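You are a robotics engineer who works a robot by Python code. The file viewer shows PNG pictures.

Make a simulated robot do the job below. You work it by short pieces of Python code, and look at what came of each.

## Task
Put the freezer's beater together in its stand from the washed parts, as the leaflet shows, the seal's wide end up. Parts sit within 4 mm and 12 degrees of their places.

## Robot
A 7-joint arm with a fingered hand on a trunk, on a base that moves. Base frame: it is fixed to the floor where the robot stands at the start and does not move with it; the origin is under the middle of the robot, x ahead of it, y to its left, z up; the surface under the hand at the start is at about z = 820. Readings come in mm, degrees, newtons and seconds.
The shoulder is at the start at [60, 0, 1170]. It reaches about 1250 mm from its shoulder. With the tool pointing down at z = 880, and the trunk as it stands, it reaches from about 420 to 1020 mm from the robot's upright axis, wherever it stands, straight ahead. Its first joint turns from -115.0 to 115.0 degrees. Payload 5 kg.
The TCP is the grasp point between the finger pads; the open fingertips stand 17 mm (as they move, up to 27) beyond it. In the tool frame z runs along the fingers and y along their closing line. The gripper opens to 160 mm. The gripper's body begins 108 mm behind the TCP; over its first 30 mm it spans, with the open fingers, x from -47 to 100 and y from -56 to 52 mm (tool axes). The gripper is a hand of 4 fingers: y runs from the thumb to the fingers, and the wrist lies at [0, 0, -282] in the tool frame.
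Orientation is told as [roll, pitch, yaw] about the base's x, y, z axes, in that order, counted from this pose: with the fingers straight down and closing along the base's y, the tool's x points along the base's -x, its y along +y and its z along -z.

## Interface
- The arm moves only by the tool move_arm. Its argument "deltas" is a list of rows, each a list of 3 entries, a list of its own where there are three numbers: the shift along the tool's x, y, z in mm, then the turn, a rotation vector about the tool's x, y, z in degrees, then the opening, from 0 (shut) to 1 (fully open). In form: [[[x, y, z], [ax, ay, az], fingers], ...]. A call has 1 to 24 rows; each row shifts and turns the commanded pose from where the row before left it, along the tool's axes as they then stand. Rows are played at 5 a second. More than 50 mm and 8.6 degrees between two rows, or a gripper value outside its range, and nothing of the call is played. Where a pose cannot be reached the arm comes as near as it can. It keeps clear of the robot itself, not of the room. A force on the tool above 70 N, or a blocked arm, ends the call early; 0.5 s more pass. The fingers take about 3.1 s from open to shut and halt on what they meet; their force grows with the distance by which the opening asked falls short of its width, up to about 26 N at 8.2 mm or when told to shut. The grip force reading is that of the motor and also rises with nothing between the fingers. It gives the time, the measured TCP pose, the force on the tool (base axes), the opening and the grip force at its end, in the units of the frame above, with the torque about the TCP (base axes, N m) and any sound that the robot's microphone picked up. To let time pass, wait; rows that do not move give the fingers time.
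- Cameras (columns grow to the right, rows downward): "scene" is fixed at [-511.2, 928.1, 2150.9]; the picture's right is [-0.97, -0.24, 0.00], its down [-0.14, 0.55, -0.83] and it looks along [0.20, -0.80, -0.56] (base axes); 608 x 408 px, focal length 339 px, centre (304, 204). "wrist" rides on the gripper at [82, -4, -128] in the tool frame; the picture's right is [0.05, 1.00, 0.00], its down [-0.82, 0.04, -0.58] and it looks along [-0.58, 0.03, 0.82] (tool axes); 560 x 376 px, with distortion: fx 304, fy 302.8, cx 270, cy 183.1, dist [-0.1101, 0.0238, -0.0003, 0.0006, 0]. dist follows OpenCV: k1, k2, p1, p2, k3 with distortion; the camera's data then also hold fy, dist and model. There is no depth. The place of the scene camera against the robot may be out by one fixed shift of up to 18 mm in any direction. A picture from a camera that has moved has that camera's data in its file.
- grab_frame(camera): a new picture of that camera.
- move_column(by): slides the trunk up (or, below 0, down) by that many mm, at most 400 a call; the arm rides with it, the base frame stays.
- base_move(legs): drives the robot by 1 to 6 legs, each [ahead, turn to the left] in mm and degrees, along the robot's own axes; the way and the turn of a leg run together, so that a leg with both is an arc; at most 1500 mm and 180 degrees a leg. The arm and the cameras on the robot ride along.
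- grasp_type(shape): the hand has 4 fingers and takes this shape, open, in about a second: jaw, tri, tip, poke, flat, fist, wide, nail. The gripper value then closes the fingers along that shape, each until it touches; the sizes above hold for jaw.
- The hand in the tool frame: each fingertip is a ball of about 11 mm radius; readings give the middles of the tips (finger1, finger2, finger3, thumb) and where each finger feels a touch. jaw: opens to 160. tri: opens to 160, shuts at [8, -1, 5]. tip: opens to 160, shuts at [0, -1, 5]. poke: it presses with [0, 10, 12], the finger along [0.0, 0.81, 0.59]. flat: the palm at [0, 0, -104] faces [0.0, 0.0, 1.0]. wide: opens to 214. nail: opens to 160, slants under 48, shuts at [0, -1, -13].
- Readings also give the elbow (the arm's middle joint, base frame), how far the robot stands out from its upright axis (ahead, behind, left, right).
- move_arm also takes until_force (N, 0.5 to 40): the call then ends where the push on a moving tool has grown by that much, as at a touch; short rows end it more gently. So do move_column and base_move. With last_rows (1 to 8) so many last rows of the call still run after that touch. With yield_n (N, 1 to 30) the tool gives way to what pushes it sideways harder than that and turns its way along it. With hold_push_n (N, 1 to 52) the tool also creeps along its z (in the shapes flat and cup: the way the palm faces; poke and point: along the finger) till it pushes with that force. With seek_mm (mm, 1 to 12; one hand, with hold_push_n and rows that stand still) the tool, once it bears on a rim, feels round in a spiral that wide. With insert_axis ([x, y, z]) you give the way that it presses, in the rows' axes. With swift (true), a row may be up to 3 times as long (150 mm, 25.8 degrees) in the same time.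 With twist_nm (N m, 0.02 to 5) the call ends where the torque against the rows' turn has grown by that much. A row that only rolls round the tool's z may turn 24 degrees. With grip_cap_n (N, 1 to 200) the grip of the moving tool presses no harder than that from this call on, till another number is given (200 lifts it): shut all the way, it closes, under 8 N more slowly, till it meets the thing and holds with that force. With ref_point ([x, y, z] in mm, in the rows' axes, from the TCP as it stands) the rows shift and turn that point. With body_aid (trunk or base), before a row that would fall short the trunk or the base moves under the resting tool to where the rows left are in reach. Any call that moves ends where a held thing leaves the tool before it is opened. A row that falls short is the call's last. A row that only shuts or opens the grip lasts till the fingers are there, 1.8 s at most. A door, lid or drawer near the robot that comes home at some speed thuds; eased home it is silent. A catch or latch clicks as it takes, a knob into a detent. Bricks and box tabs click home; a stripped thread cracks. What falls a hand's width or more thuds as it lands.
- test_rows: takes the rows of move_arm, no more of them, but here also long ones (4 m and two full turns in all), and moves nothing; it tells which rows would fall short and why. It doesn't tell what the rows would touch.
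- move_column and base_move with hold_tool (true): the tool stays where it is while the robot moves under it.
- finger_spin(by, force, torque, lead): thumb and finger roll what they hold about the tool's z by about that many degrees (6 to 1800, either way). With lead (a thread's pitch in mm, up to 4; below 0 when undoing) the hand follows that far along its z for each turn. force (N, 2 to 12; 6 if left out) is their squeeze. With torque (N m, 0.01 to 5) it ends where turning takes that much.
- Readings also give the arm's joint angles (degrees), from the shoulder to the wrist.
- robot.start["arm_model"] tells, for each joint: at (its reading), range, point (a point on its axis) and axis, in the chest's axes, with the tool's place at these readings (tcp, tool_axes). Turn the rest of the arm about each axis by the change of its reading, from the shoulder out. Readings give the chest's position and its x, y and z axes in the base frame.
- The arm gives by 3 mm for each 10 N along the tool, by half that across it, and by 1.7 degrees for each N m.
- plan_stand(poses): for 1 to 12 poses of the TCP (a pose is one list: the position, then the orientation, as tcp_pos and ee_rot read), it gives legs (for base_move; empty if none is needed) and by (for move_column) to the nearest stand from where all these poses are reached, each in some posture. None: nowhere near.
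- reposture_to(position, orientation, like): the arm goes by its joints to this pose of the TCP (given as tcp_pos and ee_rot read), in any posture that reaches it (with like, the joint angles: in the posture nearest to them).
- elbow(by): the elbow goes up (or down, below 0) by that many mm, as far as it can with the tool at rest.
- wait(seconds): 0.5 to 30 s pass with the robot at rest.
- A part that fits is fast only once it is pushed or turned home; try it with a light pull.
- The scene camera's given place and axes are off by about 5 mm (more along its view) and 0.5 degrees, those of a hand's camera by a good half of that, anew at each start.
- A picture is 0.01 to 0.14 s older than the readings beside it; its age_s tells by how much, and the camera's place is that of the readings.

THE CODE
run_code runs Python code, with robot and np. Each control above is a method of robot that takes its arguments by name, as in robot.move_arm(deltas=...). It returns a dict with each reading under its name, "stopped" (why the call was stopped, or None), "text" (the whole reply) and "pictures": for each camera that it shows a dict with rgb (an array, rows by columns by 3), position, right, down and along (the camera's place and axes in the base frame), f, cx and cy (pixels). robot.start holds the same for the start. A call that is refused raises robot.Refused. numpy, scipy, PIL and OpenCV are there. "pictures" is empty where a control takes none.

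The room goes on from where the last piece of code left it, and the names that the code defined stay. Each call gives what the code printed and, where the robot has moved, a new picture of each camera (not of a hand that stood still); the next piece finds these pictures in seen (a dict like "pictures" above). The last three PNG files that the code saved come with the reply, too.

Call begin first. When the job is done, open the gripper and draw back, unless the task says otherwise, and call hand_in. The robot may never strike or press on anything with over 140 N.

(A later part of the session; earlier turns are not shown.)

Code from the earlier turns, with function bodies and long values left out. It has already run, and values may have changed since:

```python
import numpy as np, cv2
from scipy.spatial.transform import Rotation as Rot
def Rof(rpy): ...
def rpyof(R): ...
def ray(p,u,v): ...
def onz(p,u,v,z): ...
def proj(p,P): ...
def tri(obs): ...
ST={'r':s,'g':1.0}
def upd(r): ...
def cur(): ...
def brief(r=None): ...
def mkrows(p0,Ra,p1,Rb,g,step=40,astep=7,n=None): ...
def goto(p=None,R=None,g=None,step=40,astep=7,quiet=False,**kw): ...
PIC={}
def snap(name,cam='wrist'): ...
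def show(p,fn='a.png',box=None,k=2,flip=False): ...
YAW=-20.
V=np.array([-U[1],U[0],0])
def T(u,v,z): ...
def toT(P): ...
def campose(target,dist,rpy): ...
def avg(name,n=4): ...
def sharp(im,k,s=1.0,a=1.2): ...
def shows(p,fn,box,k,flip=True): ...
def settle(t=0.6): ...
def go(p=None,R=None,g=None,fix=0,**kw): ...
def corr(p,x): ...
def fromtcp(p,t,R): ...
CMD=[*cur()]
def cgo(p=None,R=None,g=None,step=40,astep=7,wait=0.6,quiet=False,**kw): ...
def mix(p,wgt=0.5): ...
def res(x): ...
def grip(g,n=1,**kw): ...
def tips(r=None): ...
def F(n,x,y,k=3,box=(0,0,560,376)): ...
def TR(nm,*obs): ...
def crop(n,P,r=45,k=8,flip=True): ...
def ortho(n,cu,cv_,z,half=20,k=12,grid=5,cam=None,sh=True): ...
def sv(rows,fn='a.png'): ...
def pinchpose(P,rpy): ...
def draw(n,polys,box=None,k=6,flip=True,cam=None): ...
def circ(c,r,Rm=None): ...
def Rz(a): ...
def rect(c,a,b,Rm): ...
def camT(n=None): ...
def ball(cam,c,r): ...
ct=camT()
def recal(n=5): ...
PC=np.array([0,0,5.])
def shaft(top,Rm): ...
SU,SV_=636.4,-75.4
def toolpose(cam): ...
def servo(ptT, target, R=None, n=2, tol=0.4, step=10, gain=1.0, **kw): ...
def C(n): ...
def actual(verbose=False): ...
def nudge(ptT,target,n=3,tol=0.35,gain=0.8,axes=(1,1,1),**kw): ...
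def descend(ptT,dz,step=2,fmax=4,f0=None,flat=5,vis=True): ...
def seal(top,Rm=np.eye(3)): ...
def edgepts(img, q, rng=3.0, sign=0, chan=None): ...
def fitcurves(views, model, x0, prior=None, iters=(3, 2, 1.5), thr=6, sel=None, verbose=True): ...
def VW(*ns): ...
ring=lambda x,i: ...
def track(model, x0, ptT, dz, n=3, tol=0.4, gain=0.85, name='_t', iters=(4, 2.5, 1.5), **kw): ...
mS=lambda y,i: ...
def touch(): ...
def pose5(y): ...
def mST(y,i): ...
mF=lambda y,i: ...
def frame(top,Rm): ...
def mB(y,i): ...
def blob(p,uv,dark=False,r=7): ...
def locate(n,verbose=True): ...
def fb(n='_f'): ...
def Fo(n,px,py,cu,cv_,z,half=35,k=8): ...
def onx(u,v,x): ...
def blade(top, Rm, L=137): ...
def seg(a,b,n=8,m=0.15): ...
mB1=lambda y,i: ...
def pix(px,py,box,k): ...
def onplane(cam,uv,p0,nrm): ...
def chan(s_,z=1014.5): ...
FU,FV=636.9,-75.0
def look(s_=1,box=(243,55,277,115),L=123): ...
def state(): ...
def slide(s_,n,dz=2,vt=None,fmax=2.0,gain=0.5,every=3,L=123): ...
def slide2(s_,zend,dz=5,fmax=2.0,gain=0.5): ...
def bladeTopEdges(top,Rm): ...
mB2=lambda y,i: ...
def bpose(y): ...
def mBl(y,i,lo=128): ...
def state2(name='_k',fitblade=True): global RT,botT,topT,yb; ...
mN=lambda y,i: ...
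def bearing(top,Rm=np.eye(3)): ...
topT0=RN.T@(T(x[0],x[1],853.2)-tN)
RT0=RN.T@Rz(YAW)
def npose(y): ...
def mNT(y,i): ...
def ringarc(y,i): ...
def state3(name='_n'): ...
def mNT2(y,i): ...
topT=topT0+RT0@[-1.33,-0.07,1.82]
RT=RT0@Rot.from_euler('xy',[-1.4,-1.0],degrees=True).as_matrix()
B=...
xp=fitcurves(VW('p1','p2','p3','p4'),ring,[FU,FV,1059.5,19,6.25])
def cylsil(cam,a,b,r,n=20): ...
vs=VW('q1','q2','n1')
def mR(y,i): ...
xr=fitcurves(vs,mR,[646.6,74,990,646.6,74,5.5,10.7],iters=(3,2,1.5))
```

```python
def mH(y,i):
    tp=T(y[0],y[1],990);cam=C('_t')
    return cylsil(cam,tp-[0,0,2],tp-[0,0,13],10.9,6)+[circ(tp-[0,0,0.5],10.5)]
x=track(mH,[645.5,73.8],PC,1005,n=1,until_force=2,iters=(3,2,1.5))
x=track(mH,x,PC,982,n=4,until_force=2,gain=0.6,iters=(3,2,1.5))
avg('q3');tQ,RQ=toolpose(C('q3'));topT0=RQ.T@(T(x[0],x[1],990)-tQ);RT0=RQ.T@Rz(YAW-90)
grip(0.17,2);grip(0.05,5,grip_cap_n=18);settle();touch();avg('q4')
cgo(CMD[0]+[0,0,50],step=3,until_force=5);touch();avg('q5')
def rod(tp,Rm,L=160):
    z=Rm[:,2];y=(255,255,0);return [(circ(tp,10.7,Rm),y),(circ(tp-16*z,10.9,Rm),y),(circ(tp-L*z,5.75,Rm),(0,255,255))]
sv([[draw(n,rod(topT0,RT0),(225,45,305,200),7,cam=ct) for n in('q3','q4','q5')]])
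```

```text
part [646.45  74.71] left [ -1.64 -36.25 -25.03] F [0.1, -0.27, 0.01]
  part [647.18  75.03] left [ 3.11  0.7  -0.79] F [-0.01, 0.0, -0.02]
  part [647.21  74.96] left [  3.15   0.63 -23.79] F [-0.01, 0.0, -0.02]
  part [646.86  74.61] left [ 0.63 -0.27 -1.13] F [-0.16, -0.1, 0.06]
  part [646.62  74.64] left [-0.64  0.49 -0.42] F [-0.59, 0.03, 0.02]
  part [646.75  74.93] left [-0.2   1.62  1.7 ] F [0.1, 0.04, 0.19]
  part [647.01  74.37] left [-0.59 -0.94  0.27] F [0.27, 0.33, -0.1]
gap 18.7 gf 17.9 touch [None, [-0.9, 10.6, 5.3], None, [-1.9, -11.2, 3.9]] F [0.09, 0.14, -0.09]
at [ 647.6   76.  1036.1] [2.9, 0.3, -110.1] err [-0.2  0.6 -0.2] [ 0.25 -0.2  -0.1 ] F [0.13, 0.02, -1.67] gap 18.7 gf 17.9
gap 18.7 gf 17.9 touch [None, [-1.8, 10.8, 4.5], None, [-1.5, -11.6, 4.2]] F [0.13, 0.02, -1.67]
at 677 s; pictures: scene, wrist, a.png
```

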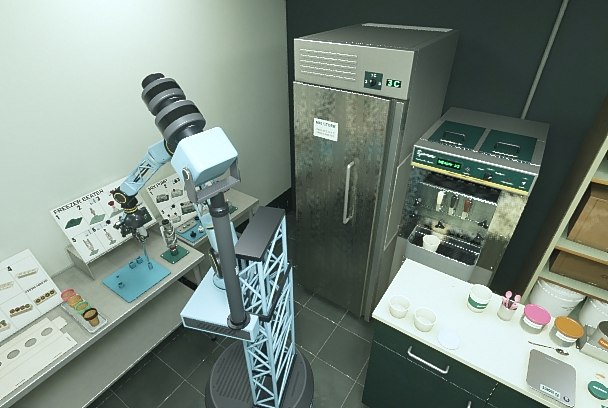

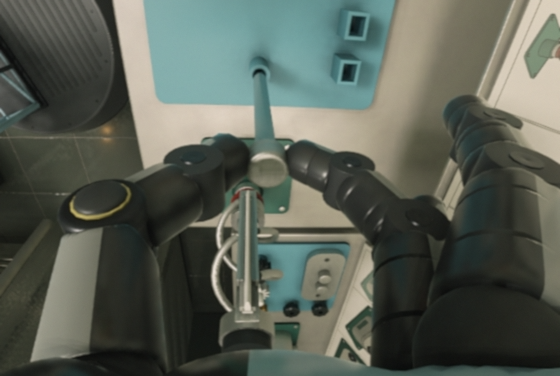

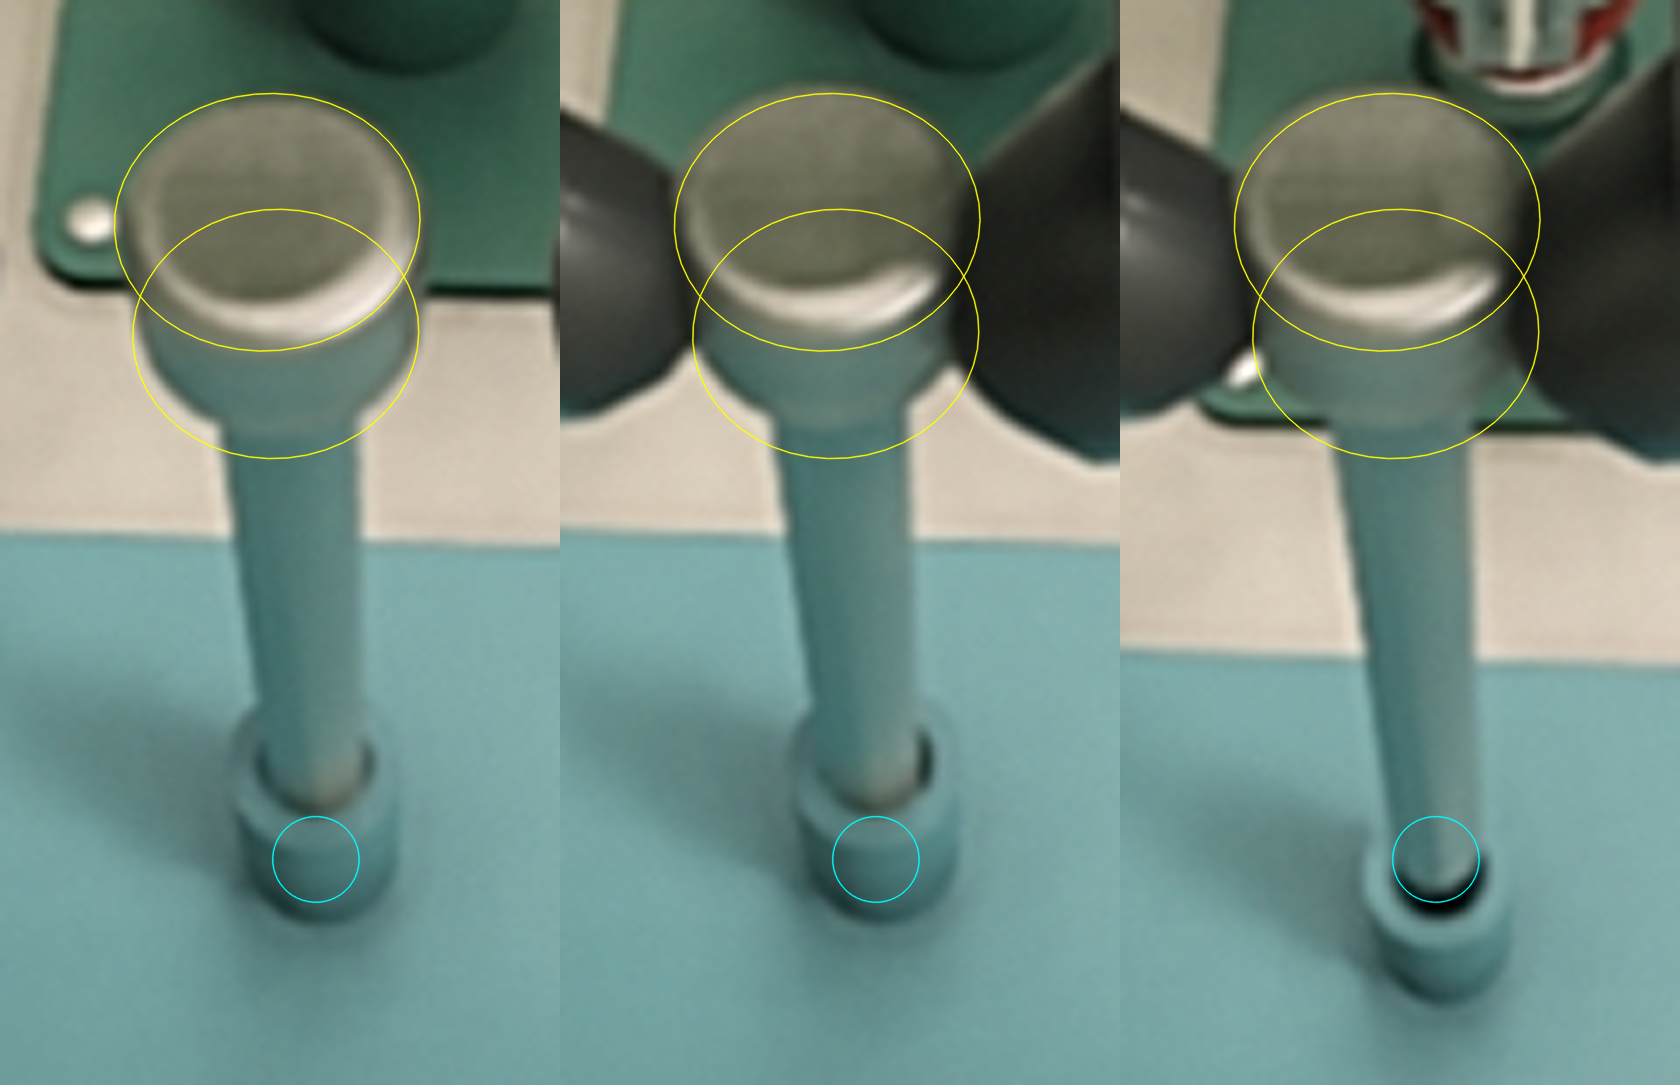

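```python
LR=157.
def rpose(y):
    tp=topT0+RT0@[y[0],y[1],0];bt=topT0+RT0@[y[2],y[3],-LR];ez=(tp-bt)/np.linalg.norm(tp-bt)
    ex=RT0[:,0]-ez*(RT0[:,0]@ez);ex/=np.linalg.norm(ex);return tp,bt,np.c_[ex,np.cross(ez,ex),ez]
def mRT(y,i,lo=150,tip=True):
    tp,bt,Rm=rpose(y);z=Rm[:,2]
    return cylsil(ct,tp-35*z,tp-lo*z,5.8,30)+[circ(tp-0.5*z,10.5,Rm)[np.r_[38:48,0:11]]]+([circ(bt,5.7,Rm)[np.r_[16:33]]] if tip else [])
yr=fitcurves([(PIC['q5']['rgb'],ct)],mRT,[0.5,0.5,1,0],thr=4)
cgo(CMD[0]*[1,1,0]+[0,0,1255],step=10,quiet=True)
cgo(T(637.2,-74.3,1255),step=10,wait=2);touch();avg('q6');locate('q6')
yr=fitcurves([(PIC['q6']['rgb'],ct)],mRT,yr,thr=4);topT,botT,RT=rpose(yr);t,R=toolpose(C('q6'));print(toT(t+R@topT),toT(t+R@botT))
mP=lambda y,i:[circ(T(y[0],y[1],1059.5),19,Rz(YAW+90))[np.r_[28:48,0:21]],circ(T(y[0],y[1],1059.5),6.25,Rz(YAW+90))[np.r_[36:48,0:13]]]
xp=fitcurves(VW('q6'),mP,[637.2,-74.3])
sv([[draw('q5',[(P,(255,255,0)) for P in mRT(yr,0)],(225,25,305,200),7,cam=ct),draw('q6',[(t+P@R.T,(255,255,0)) for P in mRT(yr,0)]+[(P,(255,0,0)) for P in mP(xp,0)],(225,25,305,200),7)]])
```

```text
fit [ 1.02  0.6   0.81 -0.22] n 92 med 0.11
at [ 635.6  -74.8 1253. ] [2.9, 0.3, -110.1] err [-1.7  0.1 -2. ] [ 0.25 -0.2  -0.1 ] F [0.01, 0.15, -1.73] gap 17.7 gf 17.9
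gap 17.7 gf 17.9 touch [None, [-1.4, 11.6, 5.0], None, [-1.7, -9.4, 4.3]] F [0.01, 0.15, -1.73]
screws [2] [ 0.31 -0.68 -0.23  0.21  0.07  0.06] 0.16
fit [ 1.46  1.04  0.74 -1.47] n 90 med 0.17
[ 636.40139403  -76.97670644 1256.11073923] [ 634.02356263  -75.84583958 1099.11101985]
fit [637.31 -73.98] n 59 med 0.37
at 688 s; pictures: scene, wrist, a.png
```

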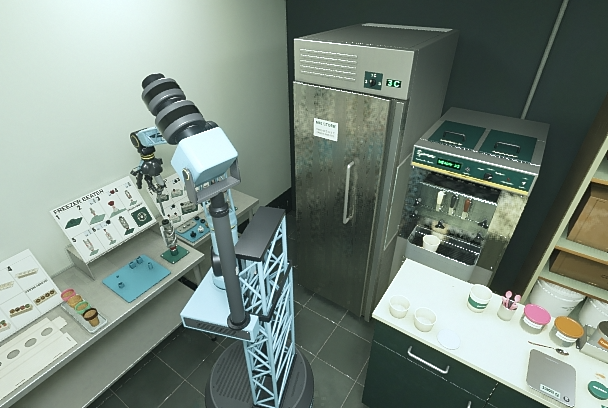

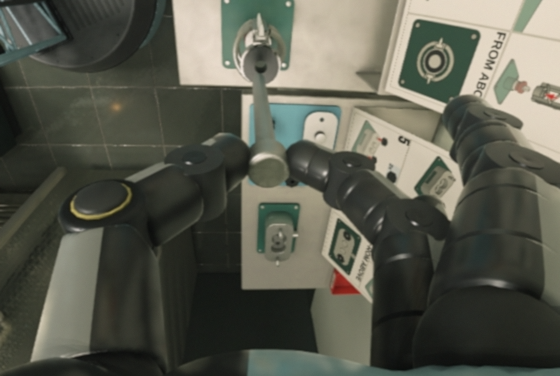

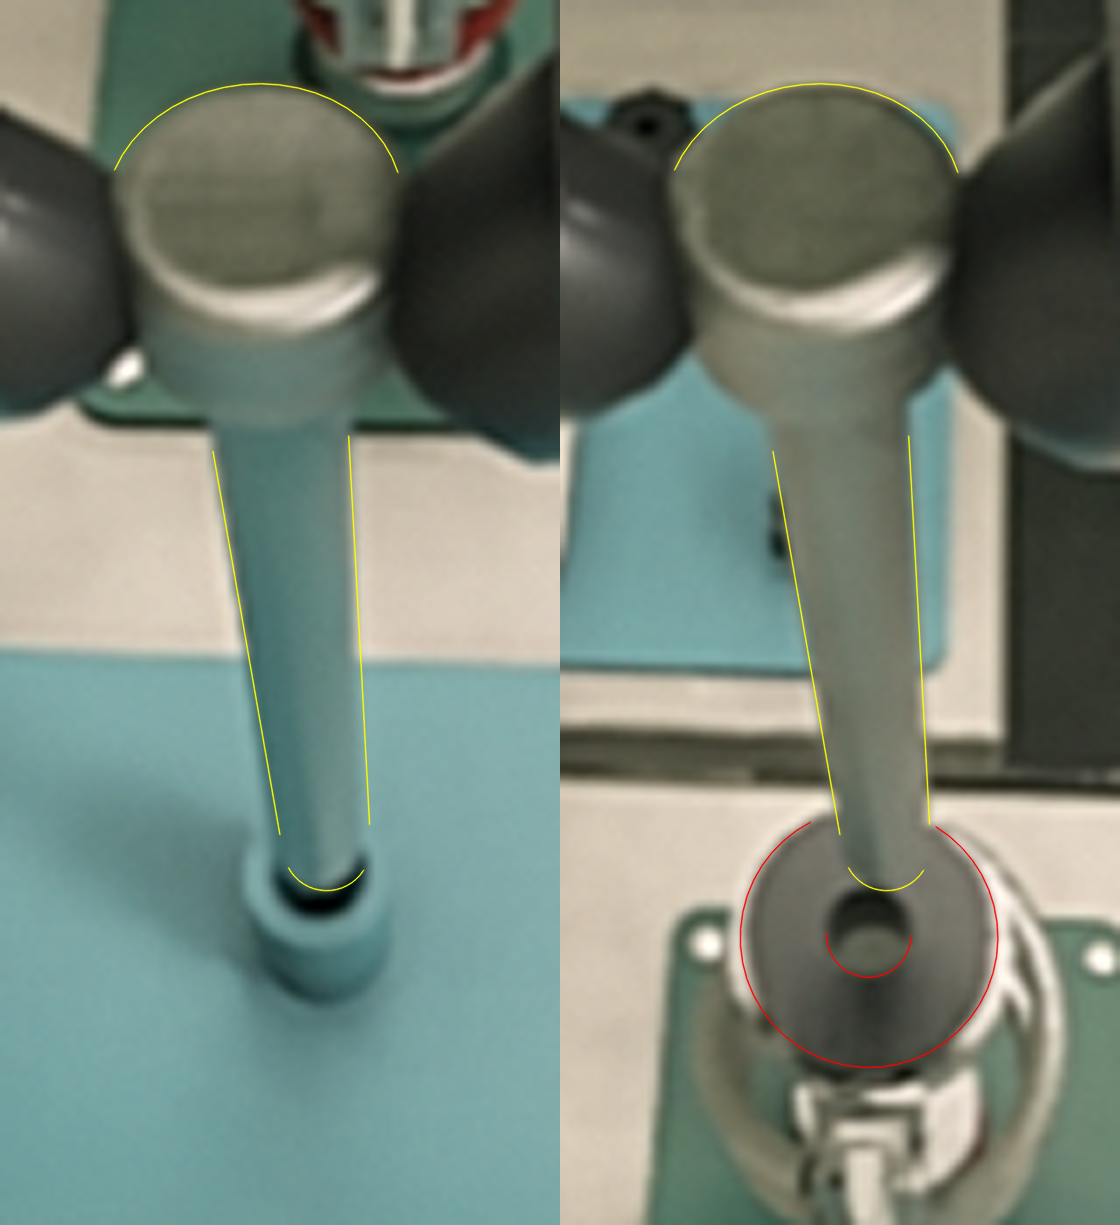

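```python
cgo(CMD[0],Rot.from_rotvec(np.radians(-0.8)*V).as_matrix()@CMD[1],quiet=True)
def state4(name='_q',fit=True):
    global yr,topT,botT,RT
    avg(name,2);t,R=toolpose(C(name))
    if fit:
        yr=fitcurves([(PIC[name]['rgb'],ct)],lambda y,i:mRT(y,i,135),yr,thr=4,verbose=False,iters=(2,1.5));topT,botT,RT=rpose(yr)
    rg=fitcurves(VW(name),mP,ST.get('xp',xp),verbose=False,iters=(3,2,1.5));ST['xp']=rg
    o=np.array([rg[0],rg[1],1059.5]);B,Tp=toT(t+R@botT)-o,toT(t+R@topT)-o
    print('bore',rg.round(1),'bot',B.round(1),'top',Tp.round(1),'yr',yr.round(1),'F',toT(ST['r'].get('mean force',ST['r']['contact_force'])).round(1),ST['r']['finger_gap'])
    return B,Tp
B,Tp=state4()
cgo(CMD[0]+T(-B[0],-B[1],14-B[2]),quiet=True,step=2,until_force=1.5,wait=1.2);B,Tp=state4()
for i in range(3):
    cgo(CMD[0]+T(-0.5*B[0],-0.5*B[1],0.5*(7-B[2])),quiet=True,step=1,wait=1.2);B,Tp=state4()
t,R=toolpose(C('_q'))
sv([[draw('_q',[(t+P@R.T,(255,255,0)) for P in mRT(yr,0)]+[(P,(255,0,0)) for P in mP(ST['xp'],0)],(232,45,288,115),12),sharp(PIC['_q']['rgb'][45:115,232:288],12)[::-1,::-1]]])
```

```text
bore [637.2 -74.8] bot [-1.  -0.9 40.8] top [ -0.1  -1.3 197.8] yr [ 1.4  1.   0.6 -1.6] F [-0.1  0.  -1.5] 17.7
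bore [636.1 -75. ] bot [ 1.8 -0.7 12.8] top [  2.4  -1.  169.8] yr [ 1.5  1.   0.7 -1.4] F [-0.1 -0.  -1.6] 17.7
bore [636.2 -75. ] bot [ 0.1 -0.   9.8] top [  0.6  -0.5 166.8] yr [ 1.5  0.9  1.1 -1.3] F [-0.1  0.1 -1.6] 17.7
bore [636.3 -75. ] bot [ 0.1 -0.2  9.8] top [  0.5  -0.5 166.8] yr [ 1.5  0.9  1.2 -1.3] F [-0.4  0.1 -1.6] 17.7
bore [636.1 -74.7] bot [0.  0.5 8. ] top [  0.6   0.3 165.1] yr [ 1.6  0.9  1.  -1.3] F [ 0.   0.  -1.8] 17.7
at 700 s; pictures: scene, wrist, a.png
```

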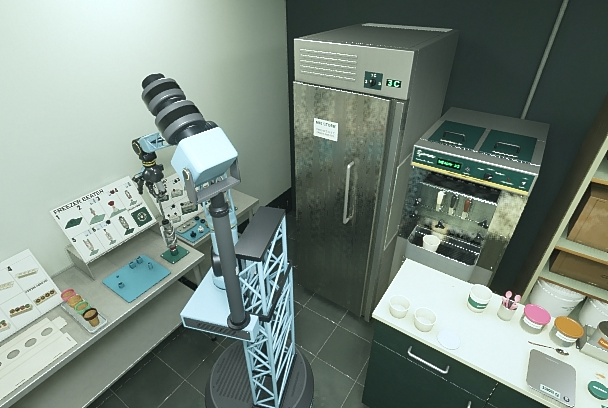

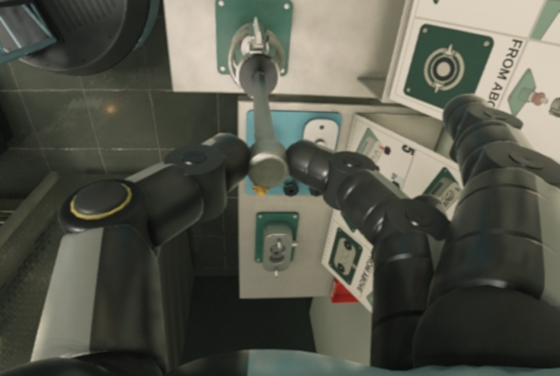

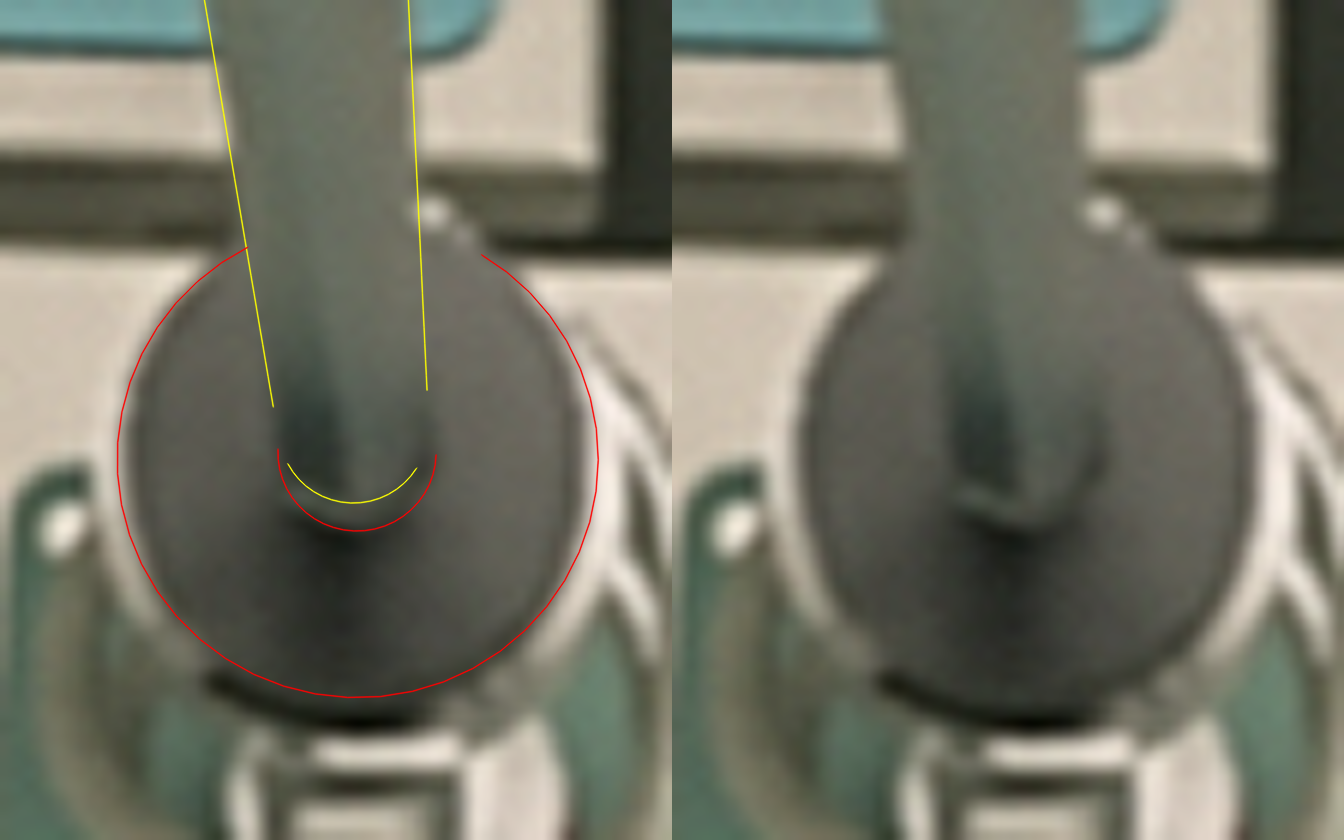

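```python
for i in range(14):
    cgo(CMD[0]+T(-0.3*B[0],-0.3*(B[1]-0.3),-1.5),quiet=True,step=1,wait=0.6);B,Tp=state4(fit=False)
    if ST['r']['stopped'] or ST['r']['mean force'][2]>-0.4: break
t,R=toolpose(C('_q'))
sv([[draw('_q',[(t+P@R.T,(255,255,0)) for P in mRT(yr,0)]+[(P,(255,0,0)) for P in mP(ST['xp'],0)],(232,45,288,115),12),sharp(PIC['_q']['rgb'][45:115,232:288],12)[::-1,::-1]]])
```

```text
bore [637.4 -74.8] bot [-0.  -0.2  6.2] top [  0.   -0.5 163.2] yr [ 1.6  0.9  1.  -1.3] F [ 0.  0. -2.] 17.7
bore [637.1 -75.5] bot [-0.7 -0.8  5.5] top [ -0.3  -1.1 162.5] yr [ 1.6  0.9  1.  -1.3] F [-0.4 -0.3 -2. ] 17.7
bore [636.7 -74.9] bot [-0.   0.7  3.4] top [  0.3   0.4 160.4] yr [ 1.6  0.9  1.  -1.3] F [-0.2  0.3 -1.8] 17.7
bore [636.5 -74.4] bot [-0.5 -0.1  1.8] top [ -0.1  -0.5 158.8] yr [ 1.6  0.9  1.  -1.3] F [ 0.5  0.4 -1.7] 17.7
bore [637.4 -74.3] bot [-0.3  0.   0.8] top [ -0.2  -0.4 157.8] yr [ 1.6  0.9  1.  -1.3] F [ 0.1 -0.1 -1.8] 17.7
bore [637.1 -75. ] bot [ 0.  -0.2 -1.3] top [  0.4  -0.3 155.7] yr [ 1.6  0.9  1.  -1.3] F [ 0.  -0.1 -1.5] 17.7
bore [636.2 -75.5] bot [-0.5  0.6 -2.7] top [ -0.1   0.4 154.3] yr [ 1.6  0.9  1.  -1.3] F [ 0.1  0.  -1.8] 17.7
bore [636.8 -75.3] bot [-0.5  0.3 -4.3] top [ -0.    0.1 152.7] yr [ 1.6  0.9  1.  -1.3] F [ 0.1  0.1 -1.4] 17.7
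bore [636.8 -75.9] bot [ 0.4 -0.7 -6.4] top [  0.6  -0.8 150.7] yr [ 1.6  0.9  1.  -1.3] F [ 0.5 -0.  -1.8] 17.7
bore [636.3 -74.1] bot [ 0.6  0.8 -7.2] top [  1.    0.5 149.8] yr [ 1.6  0.9  1.  -1.3] F [ 0.1 -0.5 -1.8] 17.7
bore [636.8 -75.3] bot [ 0.3  0.4 -8.4] top [  0.7   0.1 148.6] yr [ 1.6  0.9  1.  -1.3] F [-0.3  0.2 -1.7] 17.7
bore [635.9 -75.7] bot [  0.    0.8 -10.2] top [  0.4   0.5 146.9] yr [ 1.6  0.9  1.  -1.3] F [ 0.1  0.  -1.4] 17.7
bore [636.8 -75.5] bot [  0.5   0.2 -11.7] top [  1.   -0.2 145.3] yr [ 1.6  0.9  1.  -1.3] F [ 0.2  0.1 -1.8] 17.7
bore [637.1 -75.2] bot [  0.5   0.1 -12.9] top [  0.9  -0.1 144.1] yr [ 1.6  0.9  1.  -1.3] F [-0.3  0.  -1.9] 17.7
at 718 s; pictures: scene, wrist, a.png
```

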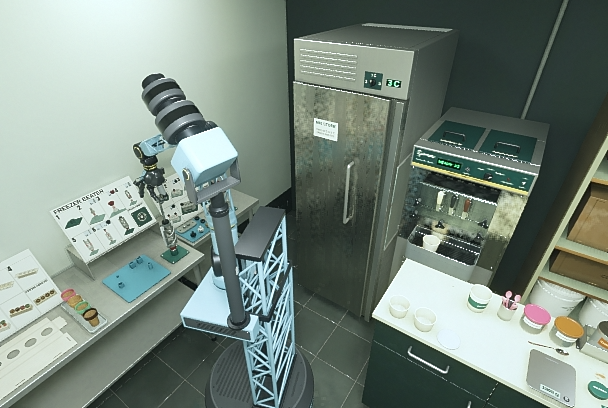

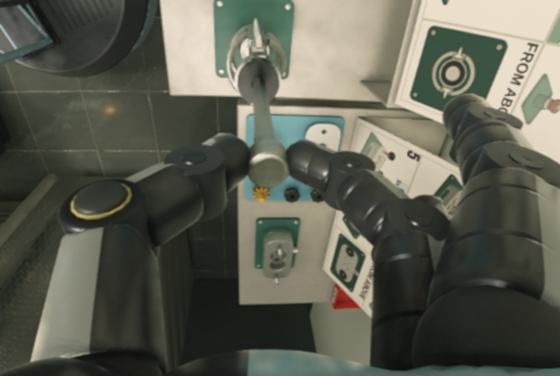

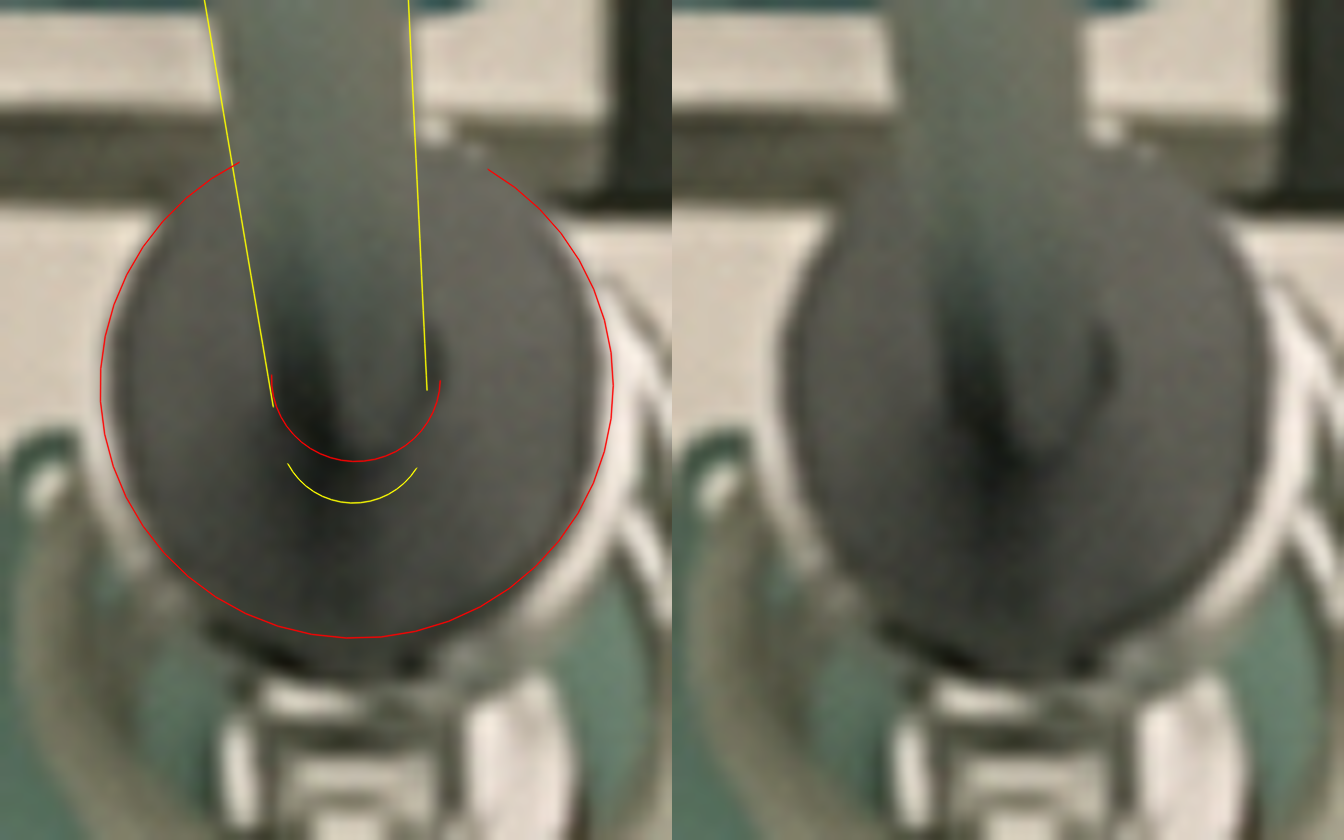

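```python
for i in range(25):
    if Tp[2]<30: break
    cgo(CMD[0]+T(np.clip(-0.4*Tp[0],-1,1),np.clip(-0.4*Tp[1],-1,1),-min(7,Tp[2]-29)),quiet=True,step=2,wait=0.5,until_force=2.5);B,Tp=state4(fit=False)
    if ST['r']['stopped'] or ST['r']['mean force'][2]>0.3: break
sv([[sharp(PIC['_q']['rgb'][30:200,205:325],7)[::-1,::-1]]])
```

```text
bore [636.8 -75.9] bot [  0.3  -0.7 -19.4] top [  0.5  -0.8 137.6] yr [ 1.6  0.9  1.  -1.3] F [-0.2 -0.2 -1.4] 17.7
bore [636.5 -74.5] bot [  0.2  -0.3 -26. ] top [  0.5  -0.5 131. ] yr [ 1.6  0.9  1.  -1.3] F [ 0.3 -0.3 -1.4] 17.7
bore [635.9 -74.4] bot [  0.    0.7 -32.6] top [  0.5   0.2 124.4] yr [ 1.6  0.9  1.  -1.3] F [-0.2 -0.1 -2. ] 17.7
bore [635.6 -75.2] bot [ -1.    0.8 -41. ] top [ -0.6   0.5 116. ] yr [ 1.6  0.9  1.  -1.3] F [-0.1 -0.2 -1.7] 17.7
bore [636.1 -75.9] bot [ -0.5   0.9 -47.9] top [  0.    0.6 109.1] yr [ 1.6  0.9  1.  -1.3] F [-0.2 -0.7 -1.9] 17.7
bore [636.1 -76.1] bot [ -0.8   0.4 -53. ] top [ -0.4   0.2 104. ] yr [ 1.6  0.9  1.  -1.3] F [-0.2 -0.3 -1.9] 17.7
bore [636.6 -75.4] bot [ -0.4   0.1 -60.6] top [ 0.2 -0.1 96.4] yr [ 1.6  0.9  1.  -1.3] F [ 0.1  0.1 -1.9] 17.7
bore [636.  -75.4] bot [ -0.5   1.3 -68. ] top [-0.1  1.  89. ] yr [ 1.6  0.9  1.  -1.3] F [-0.2 -0.8 -1.7] 17.7
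bore [636.3 -76. ] bot [ -0.9   0.4 -74.3] top [-0.4  0.1 82.7] yr [ 1.6  0.9  1.  -1.3] F [ 0.4 -0.  -1.9] 17.7
bore [636.1 -76. ] bot [ -0.1   0.9 -81. ] top [ 0.4  0.7 76. ] yr [ 1.6  0.9  1.  -1.3] F [-0.1 -0.4 -1.7] 17.7
bore [636.5 -76.1] bot [  0.3   0.4 -88.5] top [ 0.5  0.3 68.5] yr [ 1.6  0.9  1.  -1.3] F [-0.1 -0.1 -1.4] 17.7
bore [635.9 -74.9] bot [ -0.5   0.5 -95.5] top [-0.2  0.2 61.5] yr [ 1.6  0.9  1.  -1.3] F [-0.2  0.3 -1.2] 17.7
bore [636.8 -76.5] bot [  -0.3    0.3 -101.8] top [-0.1  0.2 55.2] yr [ 1.6  0.9  1.  -1.3] F [-0.5  0.3 -1.4] 17.7
bore [636.1 -76.4] bot [  -0.4    1.2 -108.1] top [-0.1  0.9 48.9] yr [ 1.6  0.9  1.  -1.3] F [ 0.4 -0.  -1.9] 17.7
bore [636.7 -76. ] bot [  -0.3   -0.3 -115.9] top [ 0.2 -0.7 41.1] yr [ 1.6  0.9  1.  -1.3] F [-0.2  0.2 -1.6] 17.7
bore [636.5 -76.3] bot [  -0.5    0.9 -122.5] top [-0.3  0.7 34.5] yr [ 1.6  0.9  1.  -1.3] F [ 0.1  0.2 -1.6] 17.7
bore [636.1 -76.7] bot [  -0.5    0.1 -128.1] top [-0.1 -0.2 29. ] yr [ 1.6  0.9  1.  -1.3] F [-0.1  0.3 -1.4] 17.6
at 747 s; pictures: scene, wrist, a.png
```

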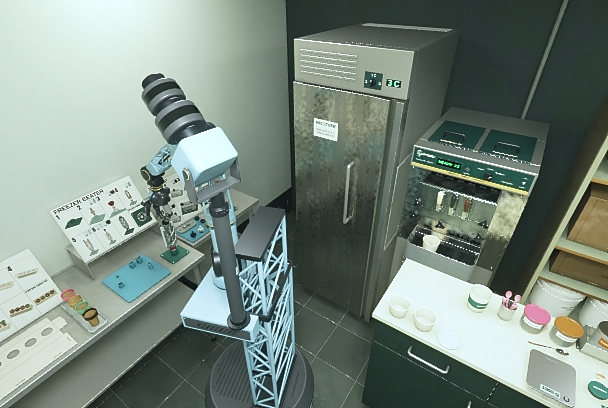

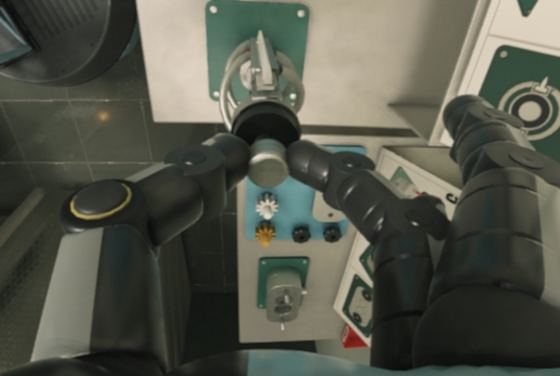

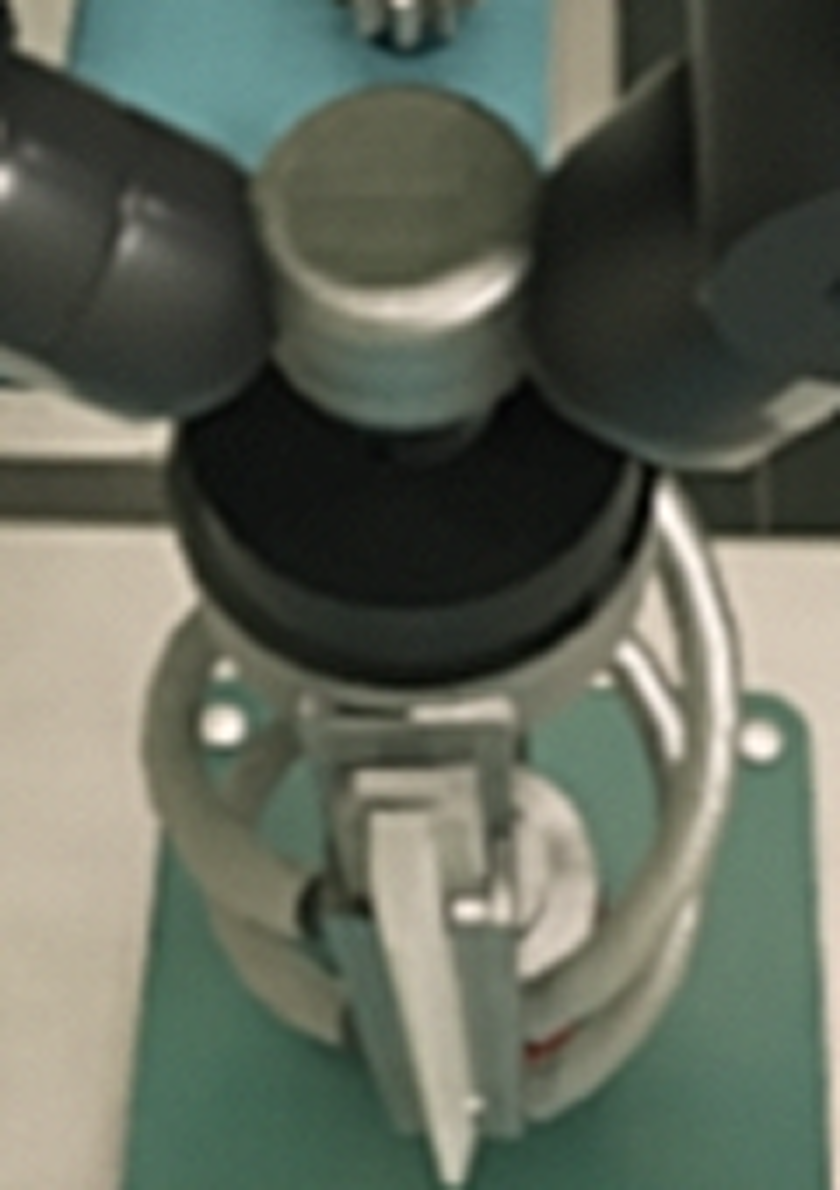

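```python
for i in range(12):
    cgo(CMD[0]+T(np.clip(-0.3*Tp[0],-1,1),np.clip(-0.3*Tp[1],-1,1),-1.4),quiet=True,step=1,wait=0.5);B,Tp=state4(fit=False)
    if ST['r']['stopped'] or ST['r']['mean force'][2]>0.0: break
touch();avg('u0')
grip(0.17,4);grip(0.3,2);settle();touch();avg('u1')
cgo(CMD[0]+[0,0,45],step=5);avg('u2');locate('u2')
sv([[sharp(PIC[n]['rgb'][30:200,215:315],6)[::-1,::-1] for n in('u0','u1','u2')]])
```

```text
bore [635.7 -76.6] bot [  -0.3    0.6 -129.1] top [ 0.2  0.3 27.9] yr [ 1.6  0.9  1.  -1.3] F [-0.3  0.1 -2. ] 17.6
bore [635.8 -76.7] bot [   0.     0.6 -131. ] top [ 0.4  0.3 26. ] yr [ 1.6  0.9  1.  -1.3] F [ 0.   0.1 -2.1] 17.6
bore [635.9 -77. ] bot [  -0.6    0.1 -131.7] top [-0.3 -0.1 25.3] yr [ 1.6  0.9  1.  -1.3] F [ 0.2 -0.1 -1.4] 17.6
bore [635.7 -77.6] bot [  -0.8    0.1 -133.4] top [-0.5 -0.  23.6] yr [ 1.6  0.9  1.  -1.3] F [ 0.2 -0.  -1.6] 17.6
bore [636.7 -76.5] bot [  -0.4    0.7 -135.1] top [-0.   0.4 21.9] yr [ 1.6  0.9  1.  -1.3] F [-0.2  0.2 -1.4] 17.6
bore [635.9 -76.2] bot [  -0.3    0.9 -135.6] top [ 0.   0.4 21.4] yr [ 1.6  0.9  1.  -1.3] F [-0.3 -0.3 -1.8] 17.6
bore [636.4 -76.9] bot [   0.9    2.1 -137.9] top [ 1.2  1.7 19.1] yr [ 1.6  0.9  1.  -1.3] F [ 0.2 -0.5 -1.2] 17.6
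bore [636.3 -76.9] bot [  -0.5    0.5 -137. ] top [-0.4  0.3 20. ] yr [ 1.6  0.9  1.  -1.3] F [ 0.3 -0.1  2.5] 17.7
gap 17.7 gf 18.1 touch [None, [-0.5, 11.9, 7.5], None, [-1.2, -11.2, 4.4]] F [0.29, -0.17, 2.53]
gap 47.8 gf 0.0 touch None F [0.32, -0.04, 0.12]
at [ 638.   -74.5 1118.9] [3.5, 0.1, -110.1] err [ 1.4 -0.3  1.1] [ 0.13  0.06 -0.1 ] F [0.25, -0.05, 0.47] gap 47.7 gf 0.0
screws [0, 3] [ 0.13 -0.53 -0.44  0.15  0.02  0.02] 0.08
at 763 s; pictures: scene, wrist, a.png
```

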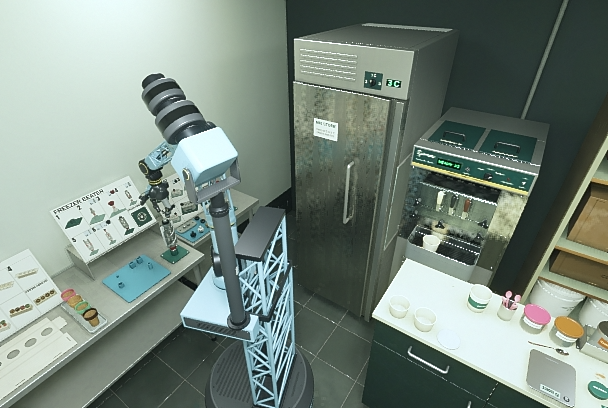

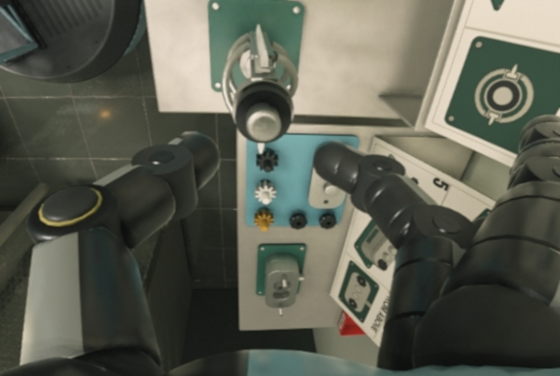

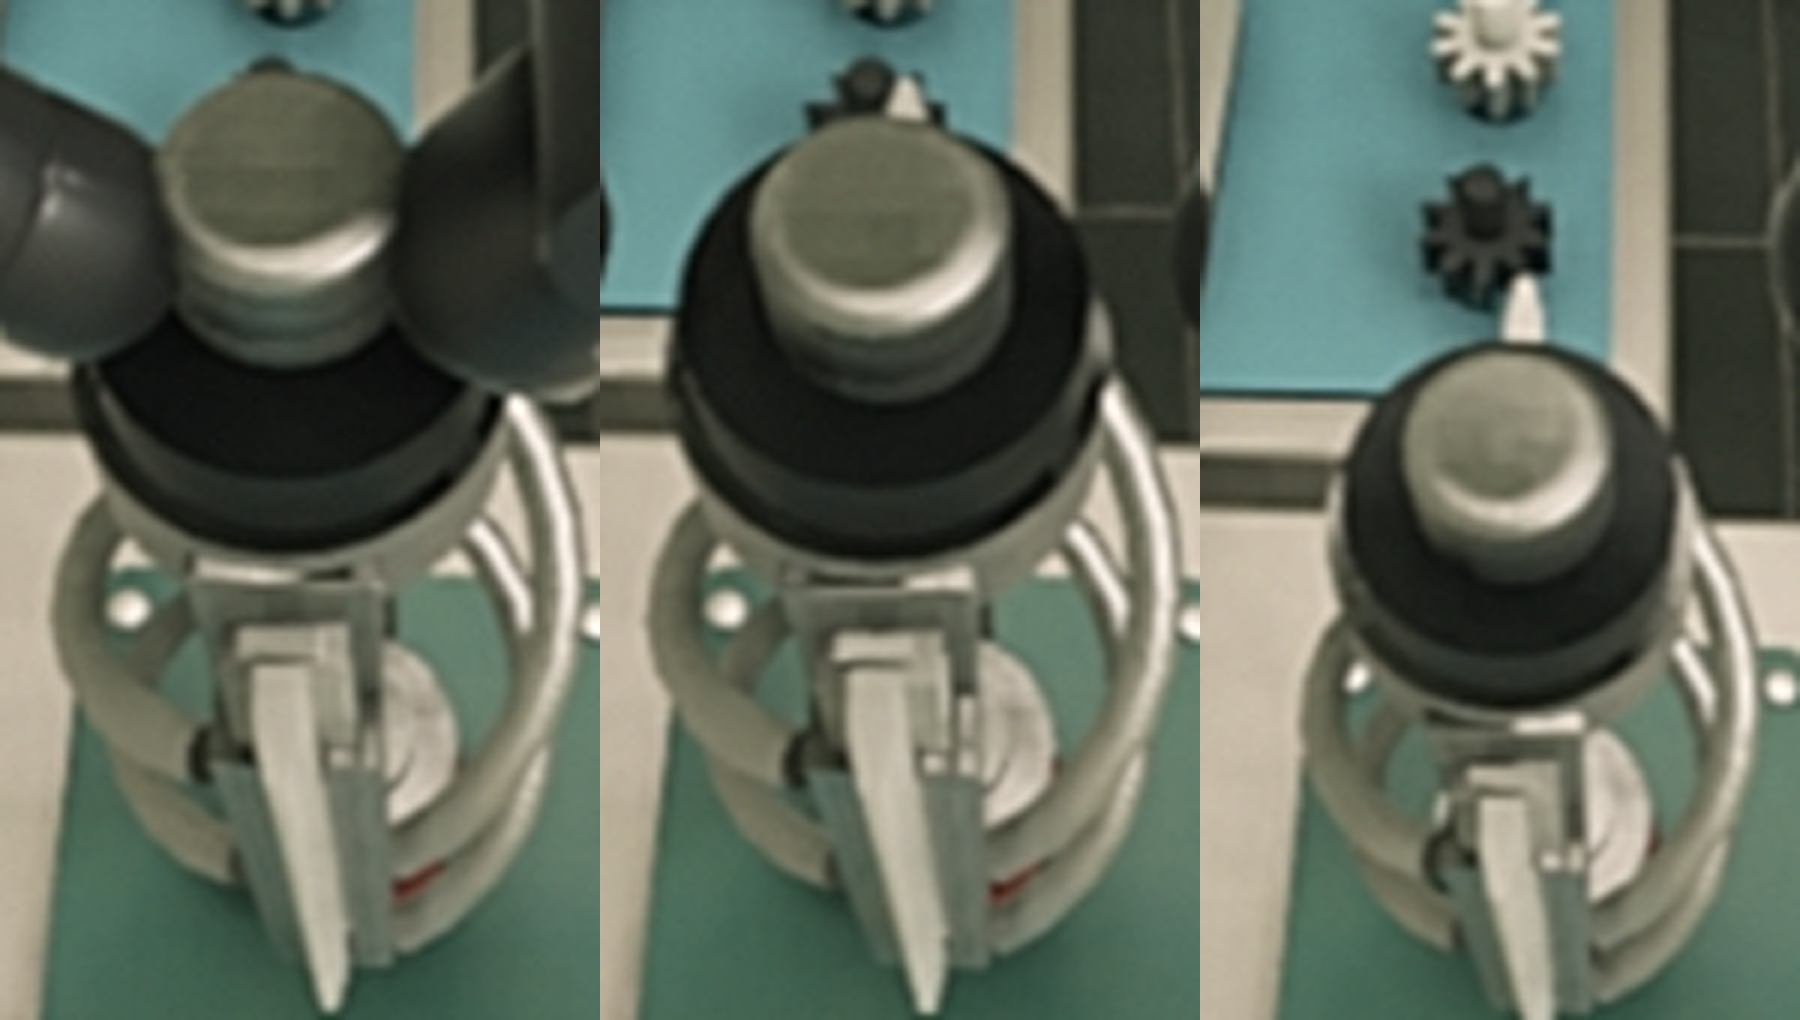

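```python
cgo(T(SU,SV_+60,1140),g=1,quiet=True)
def tryview(name,p,rp):
    r=robot.test_rows(deltas=mkrows(*CMD,p,Rof(rp),1.0,n=6))
    if 'every row is in reach' not in r['text']: print(r['text']);return False
    cgo(p,rp,astep=5,step=25);avg(name,4);locate(name);return True
cgo(T(560,20,1140),[0,-20,YAW-55],astep=5,quiet=True)
tryview('z1',T(575,12,1040),[0,-45,YAW-55])
tryview('z2',T(575,12,950),[0,-40,YAW-55])
shows(PIC['z1'],'a.png',(150,0,400,350),4);shows(PIC['z2'],'b.png',(150,0,400,350),4)
```

```text
at [ 575.1   13.4 1042.6] [-0.2, -44.8, -75.1] err [0.6 1.3 2.6] [ 0.16  0.19 -0.24] F [-0.07, 0.01, -0.26] gap 160.2 gf 0.1
no screws
at [572.9  13.  951.1] [0.0, -39.9, -75.2] err [-1.6  1.7  1.1] [ 0.1   0.03 -0.2 ] F [0.4, 0.1, -0.14] gap 160.2 gf 0.0
screws [0, 2, 3] [-0.12  0.83  1.21 -0.05  0.08  0.  ] 0.43
at 772 s; pictures: scene, wrist, a.png, b.png
```

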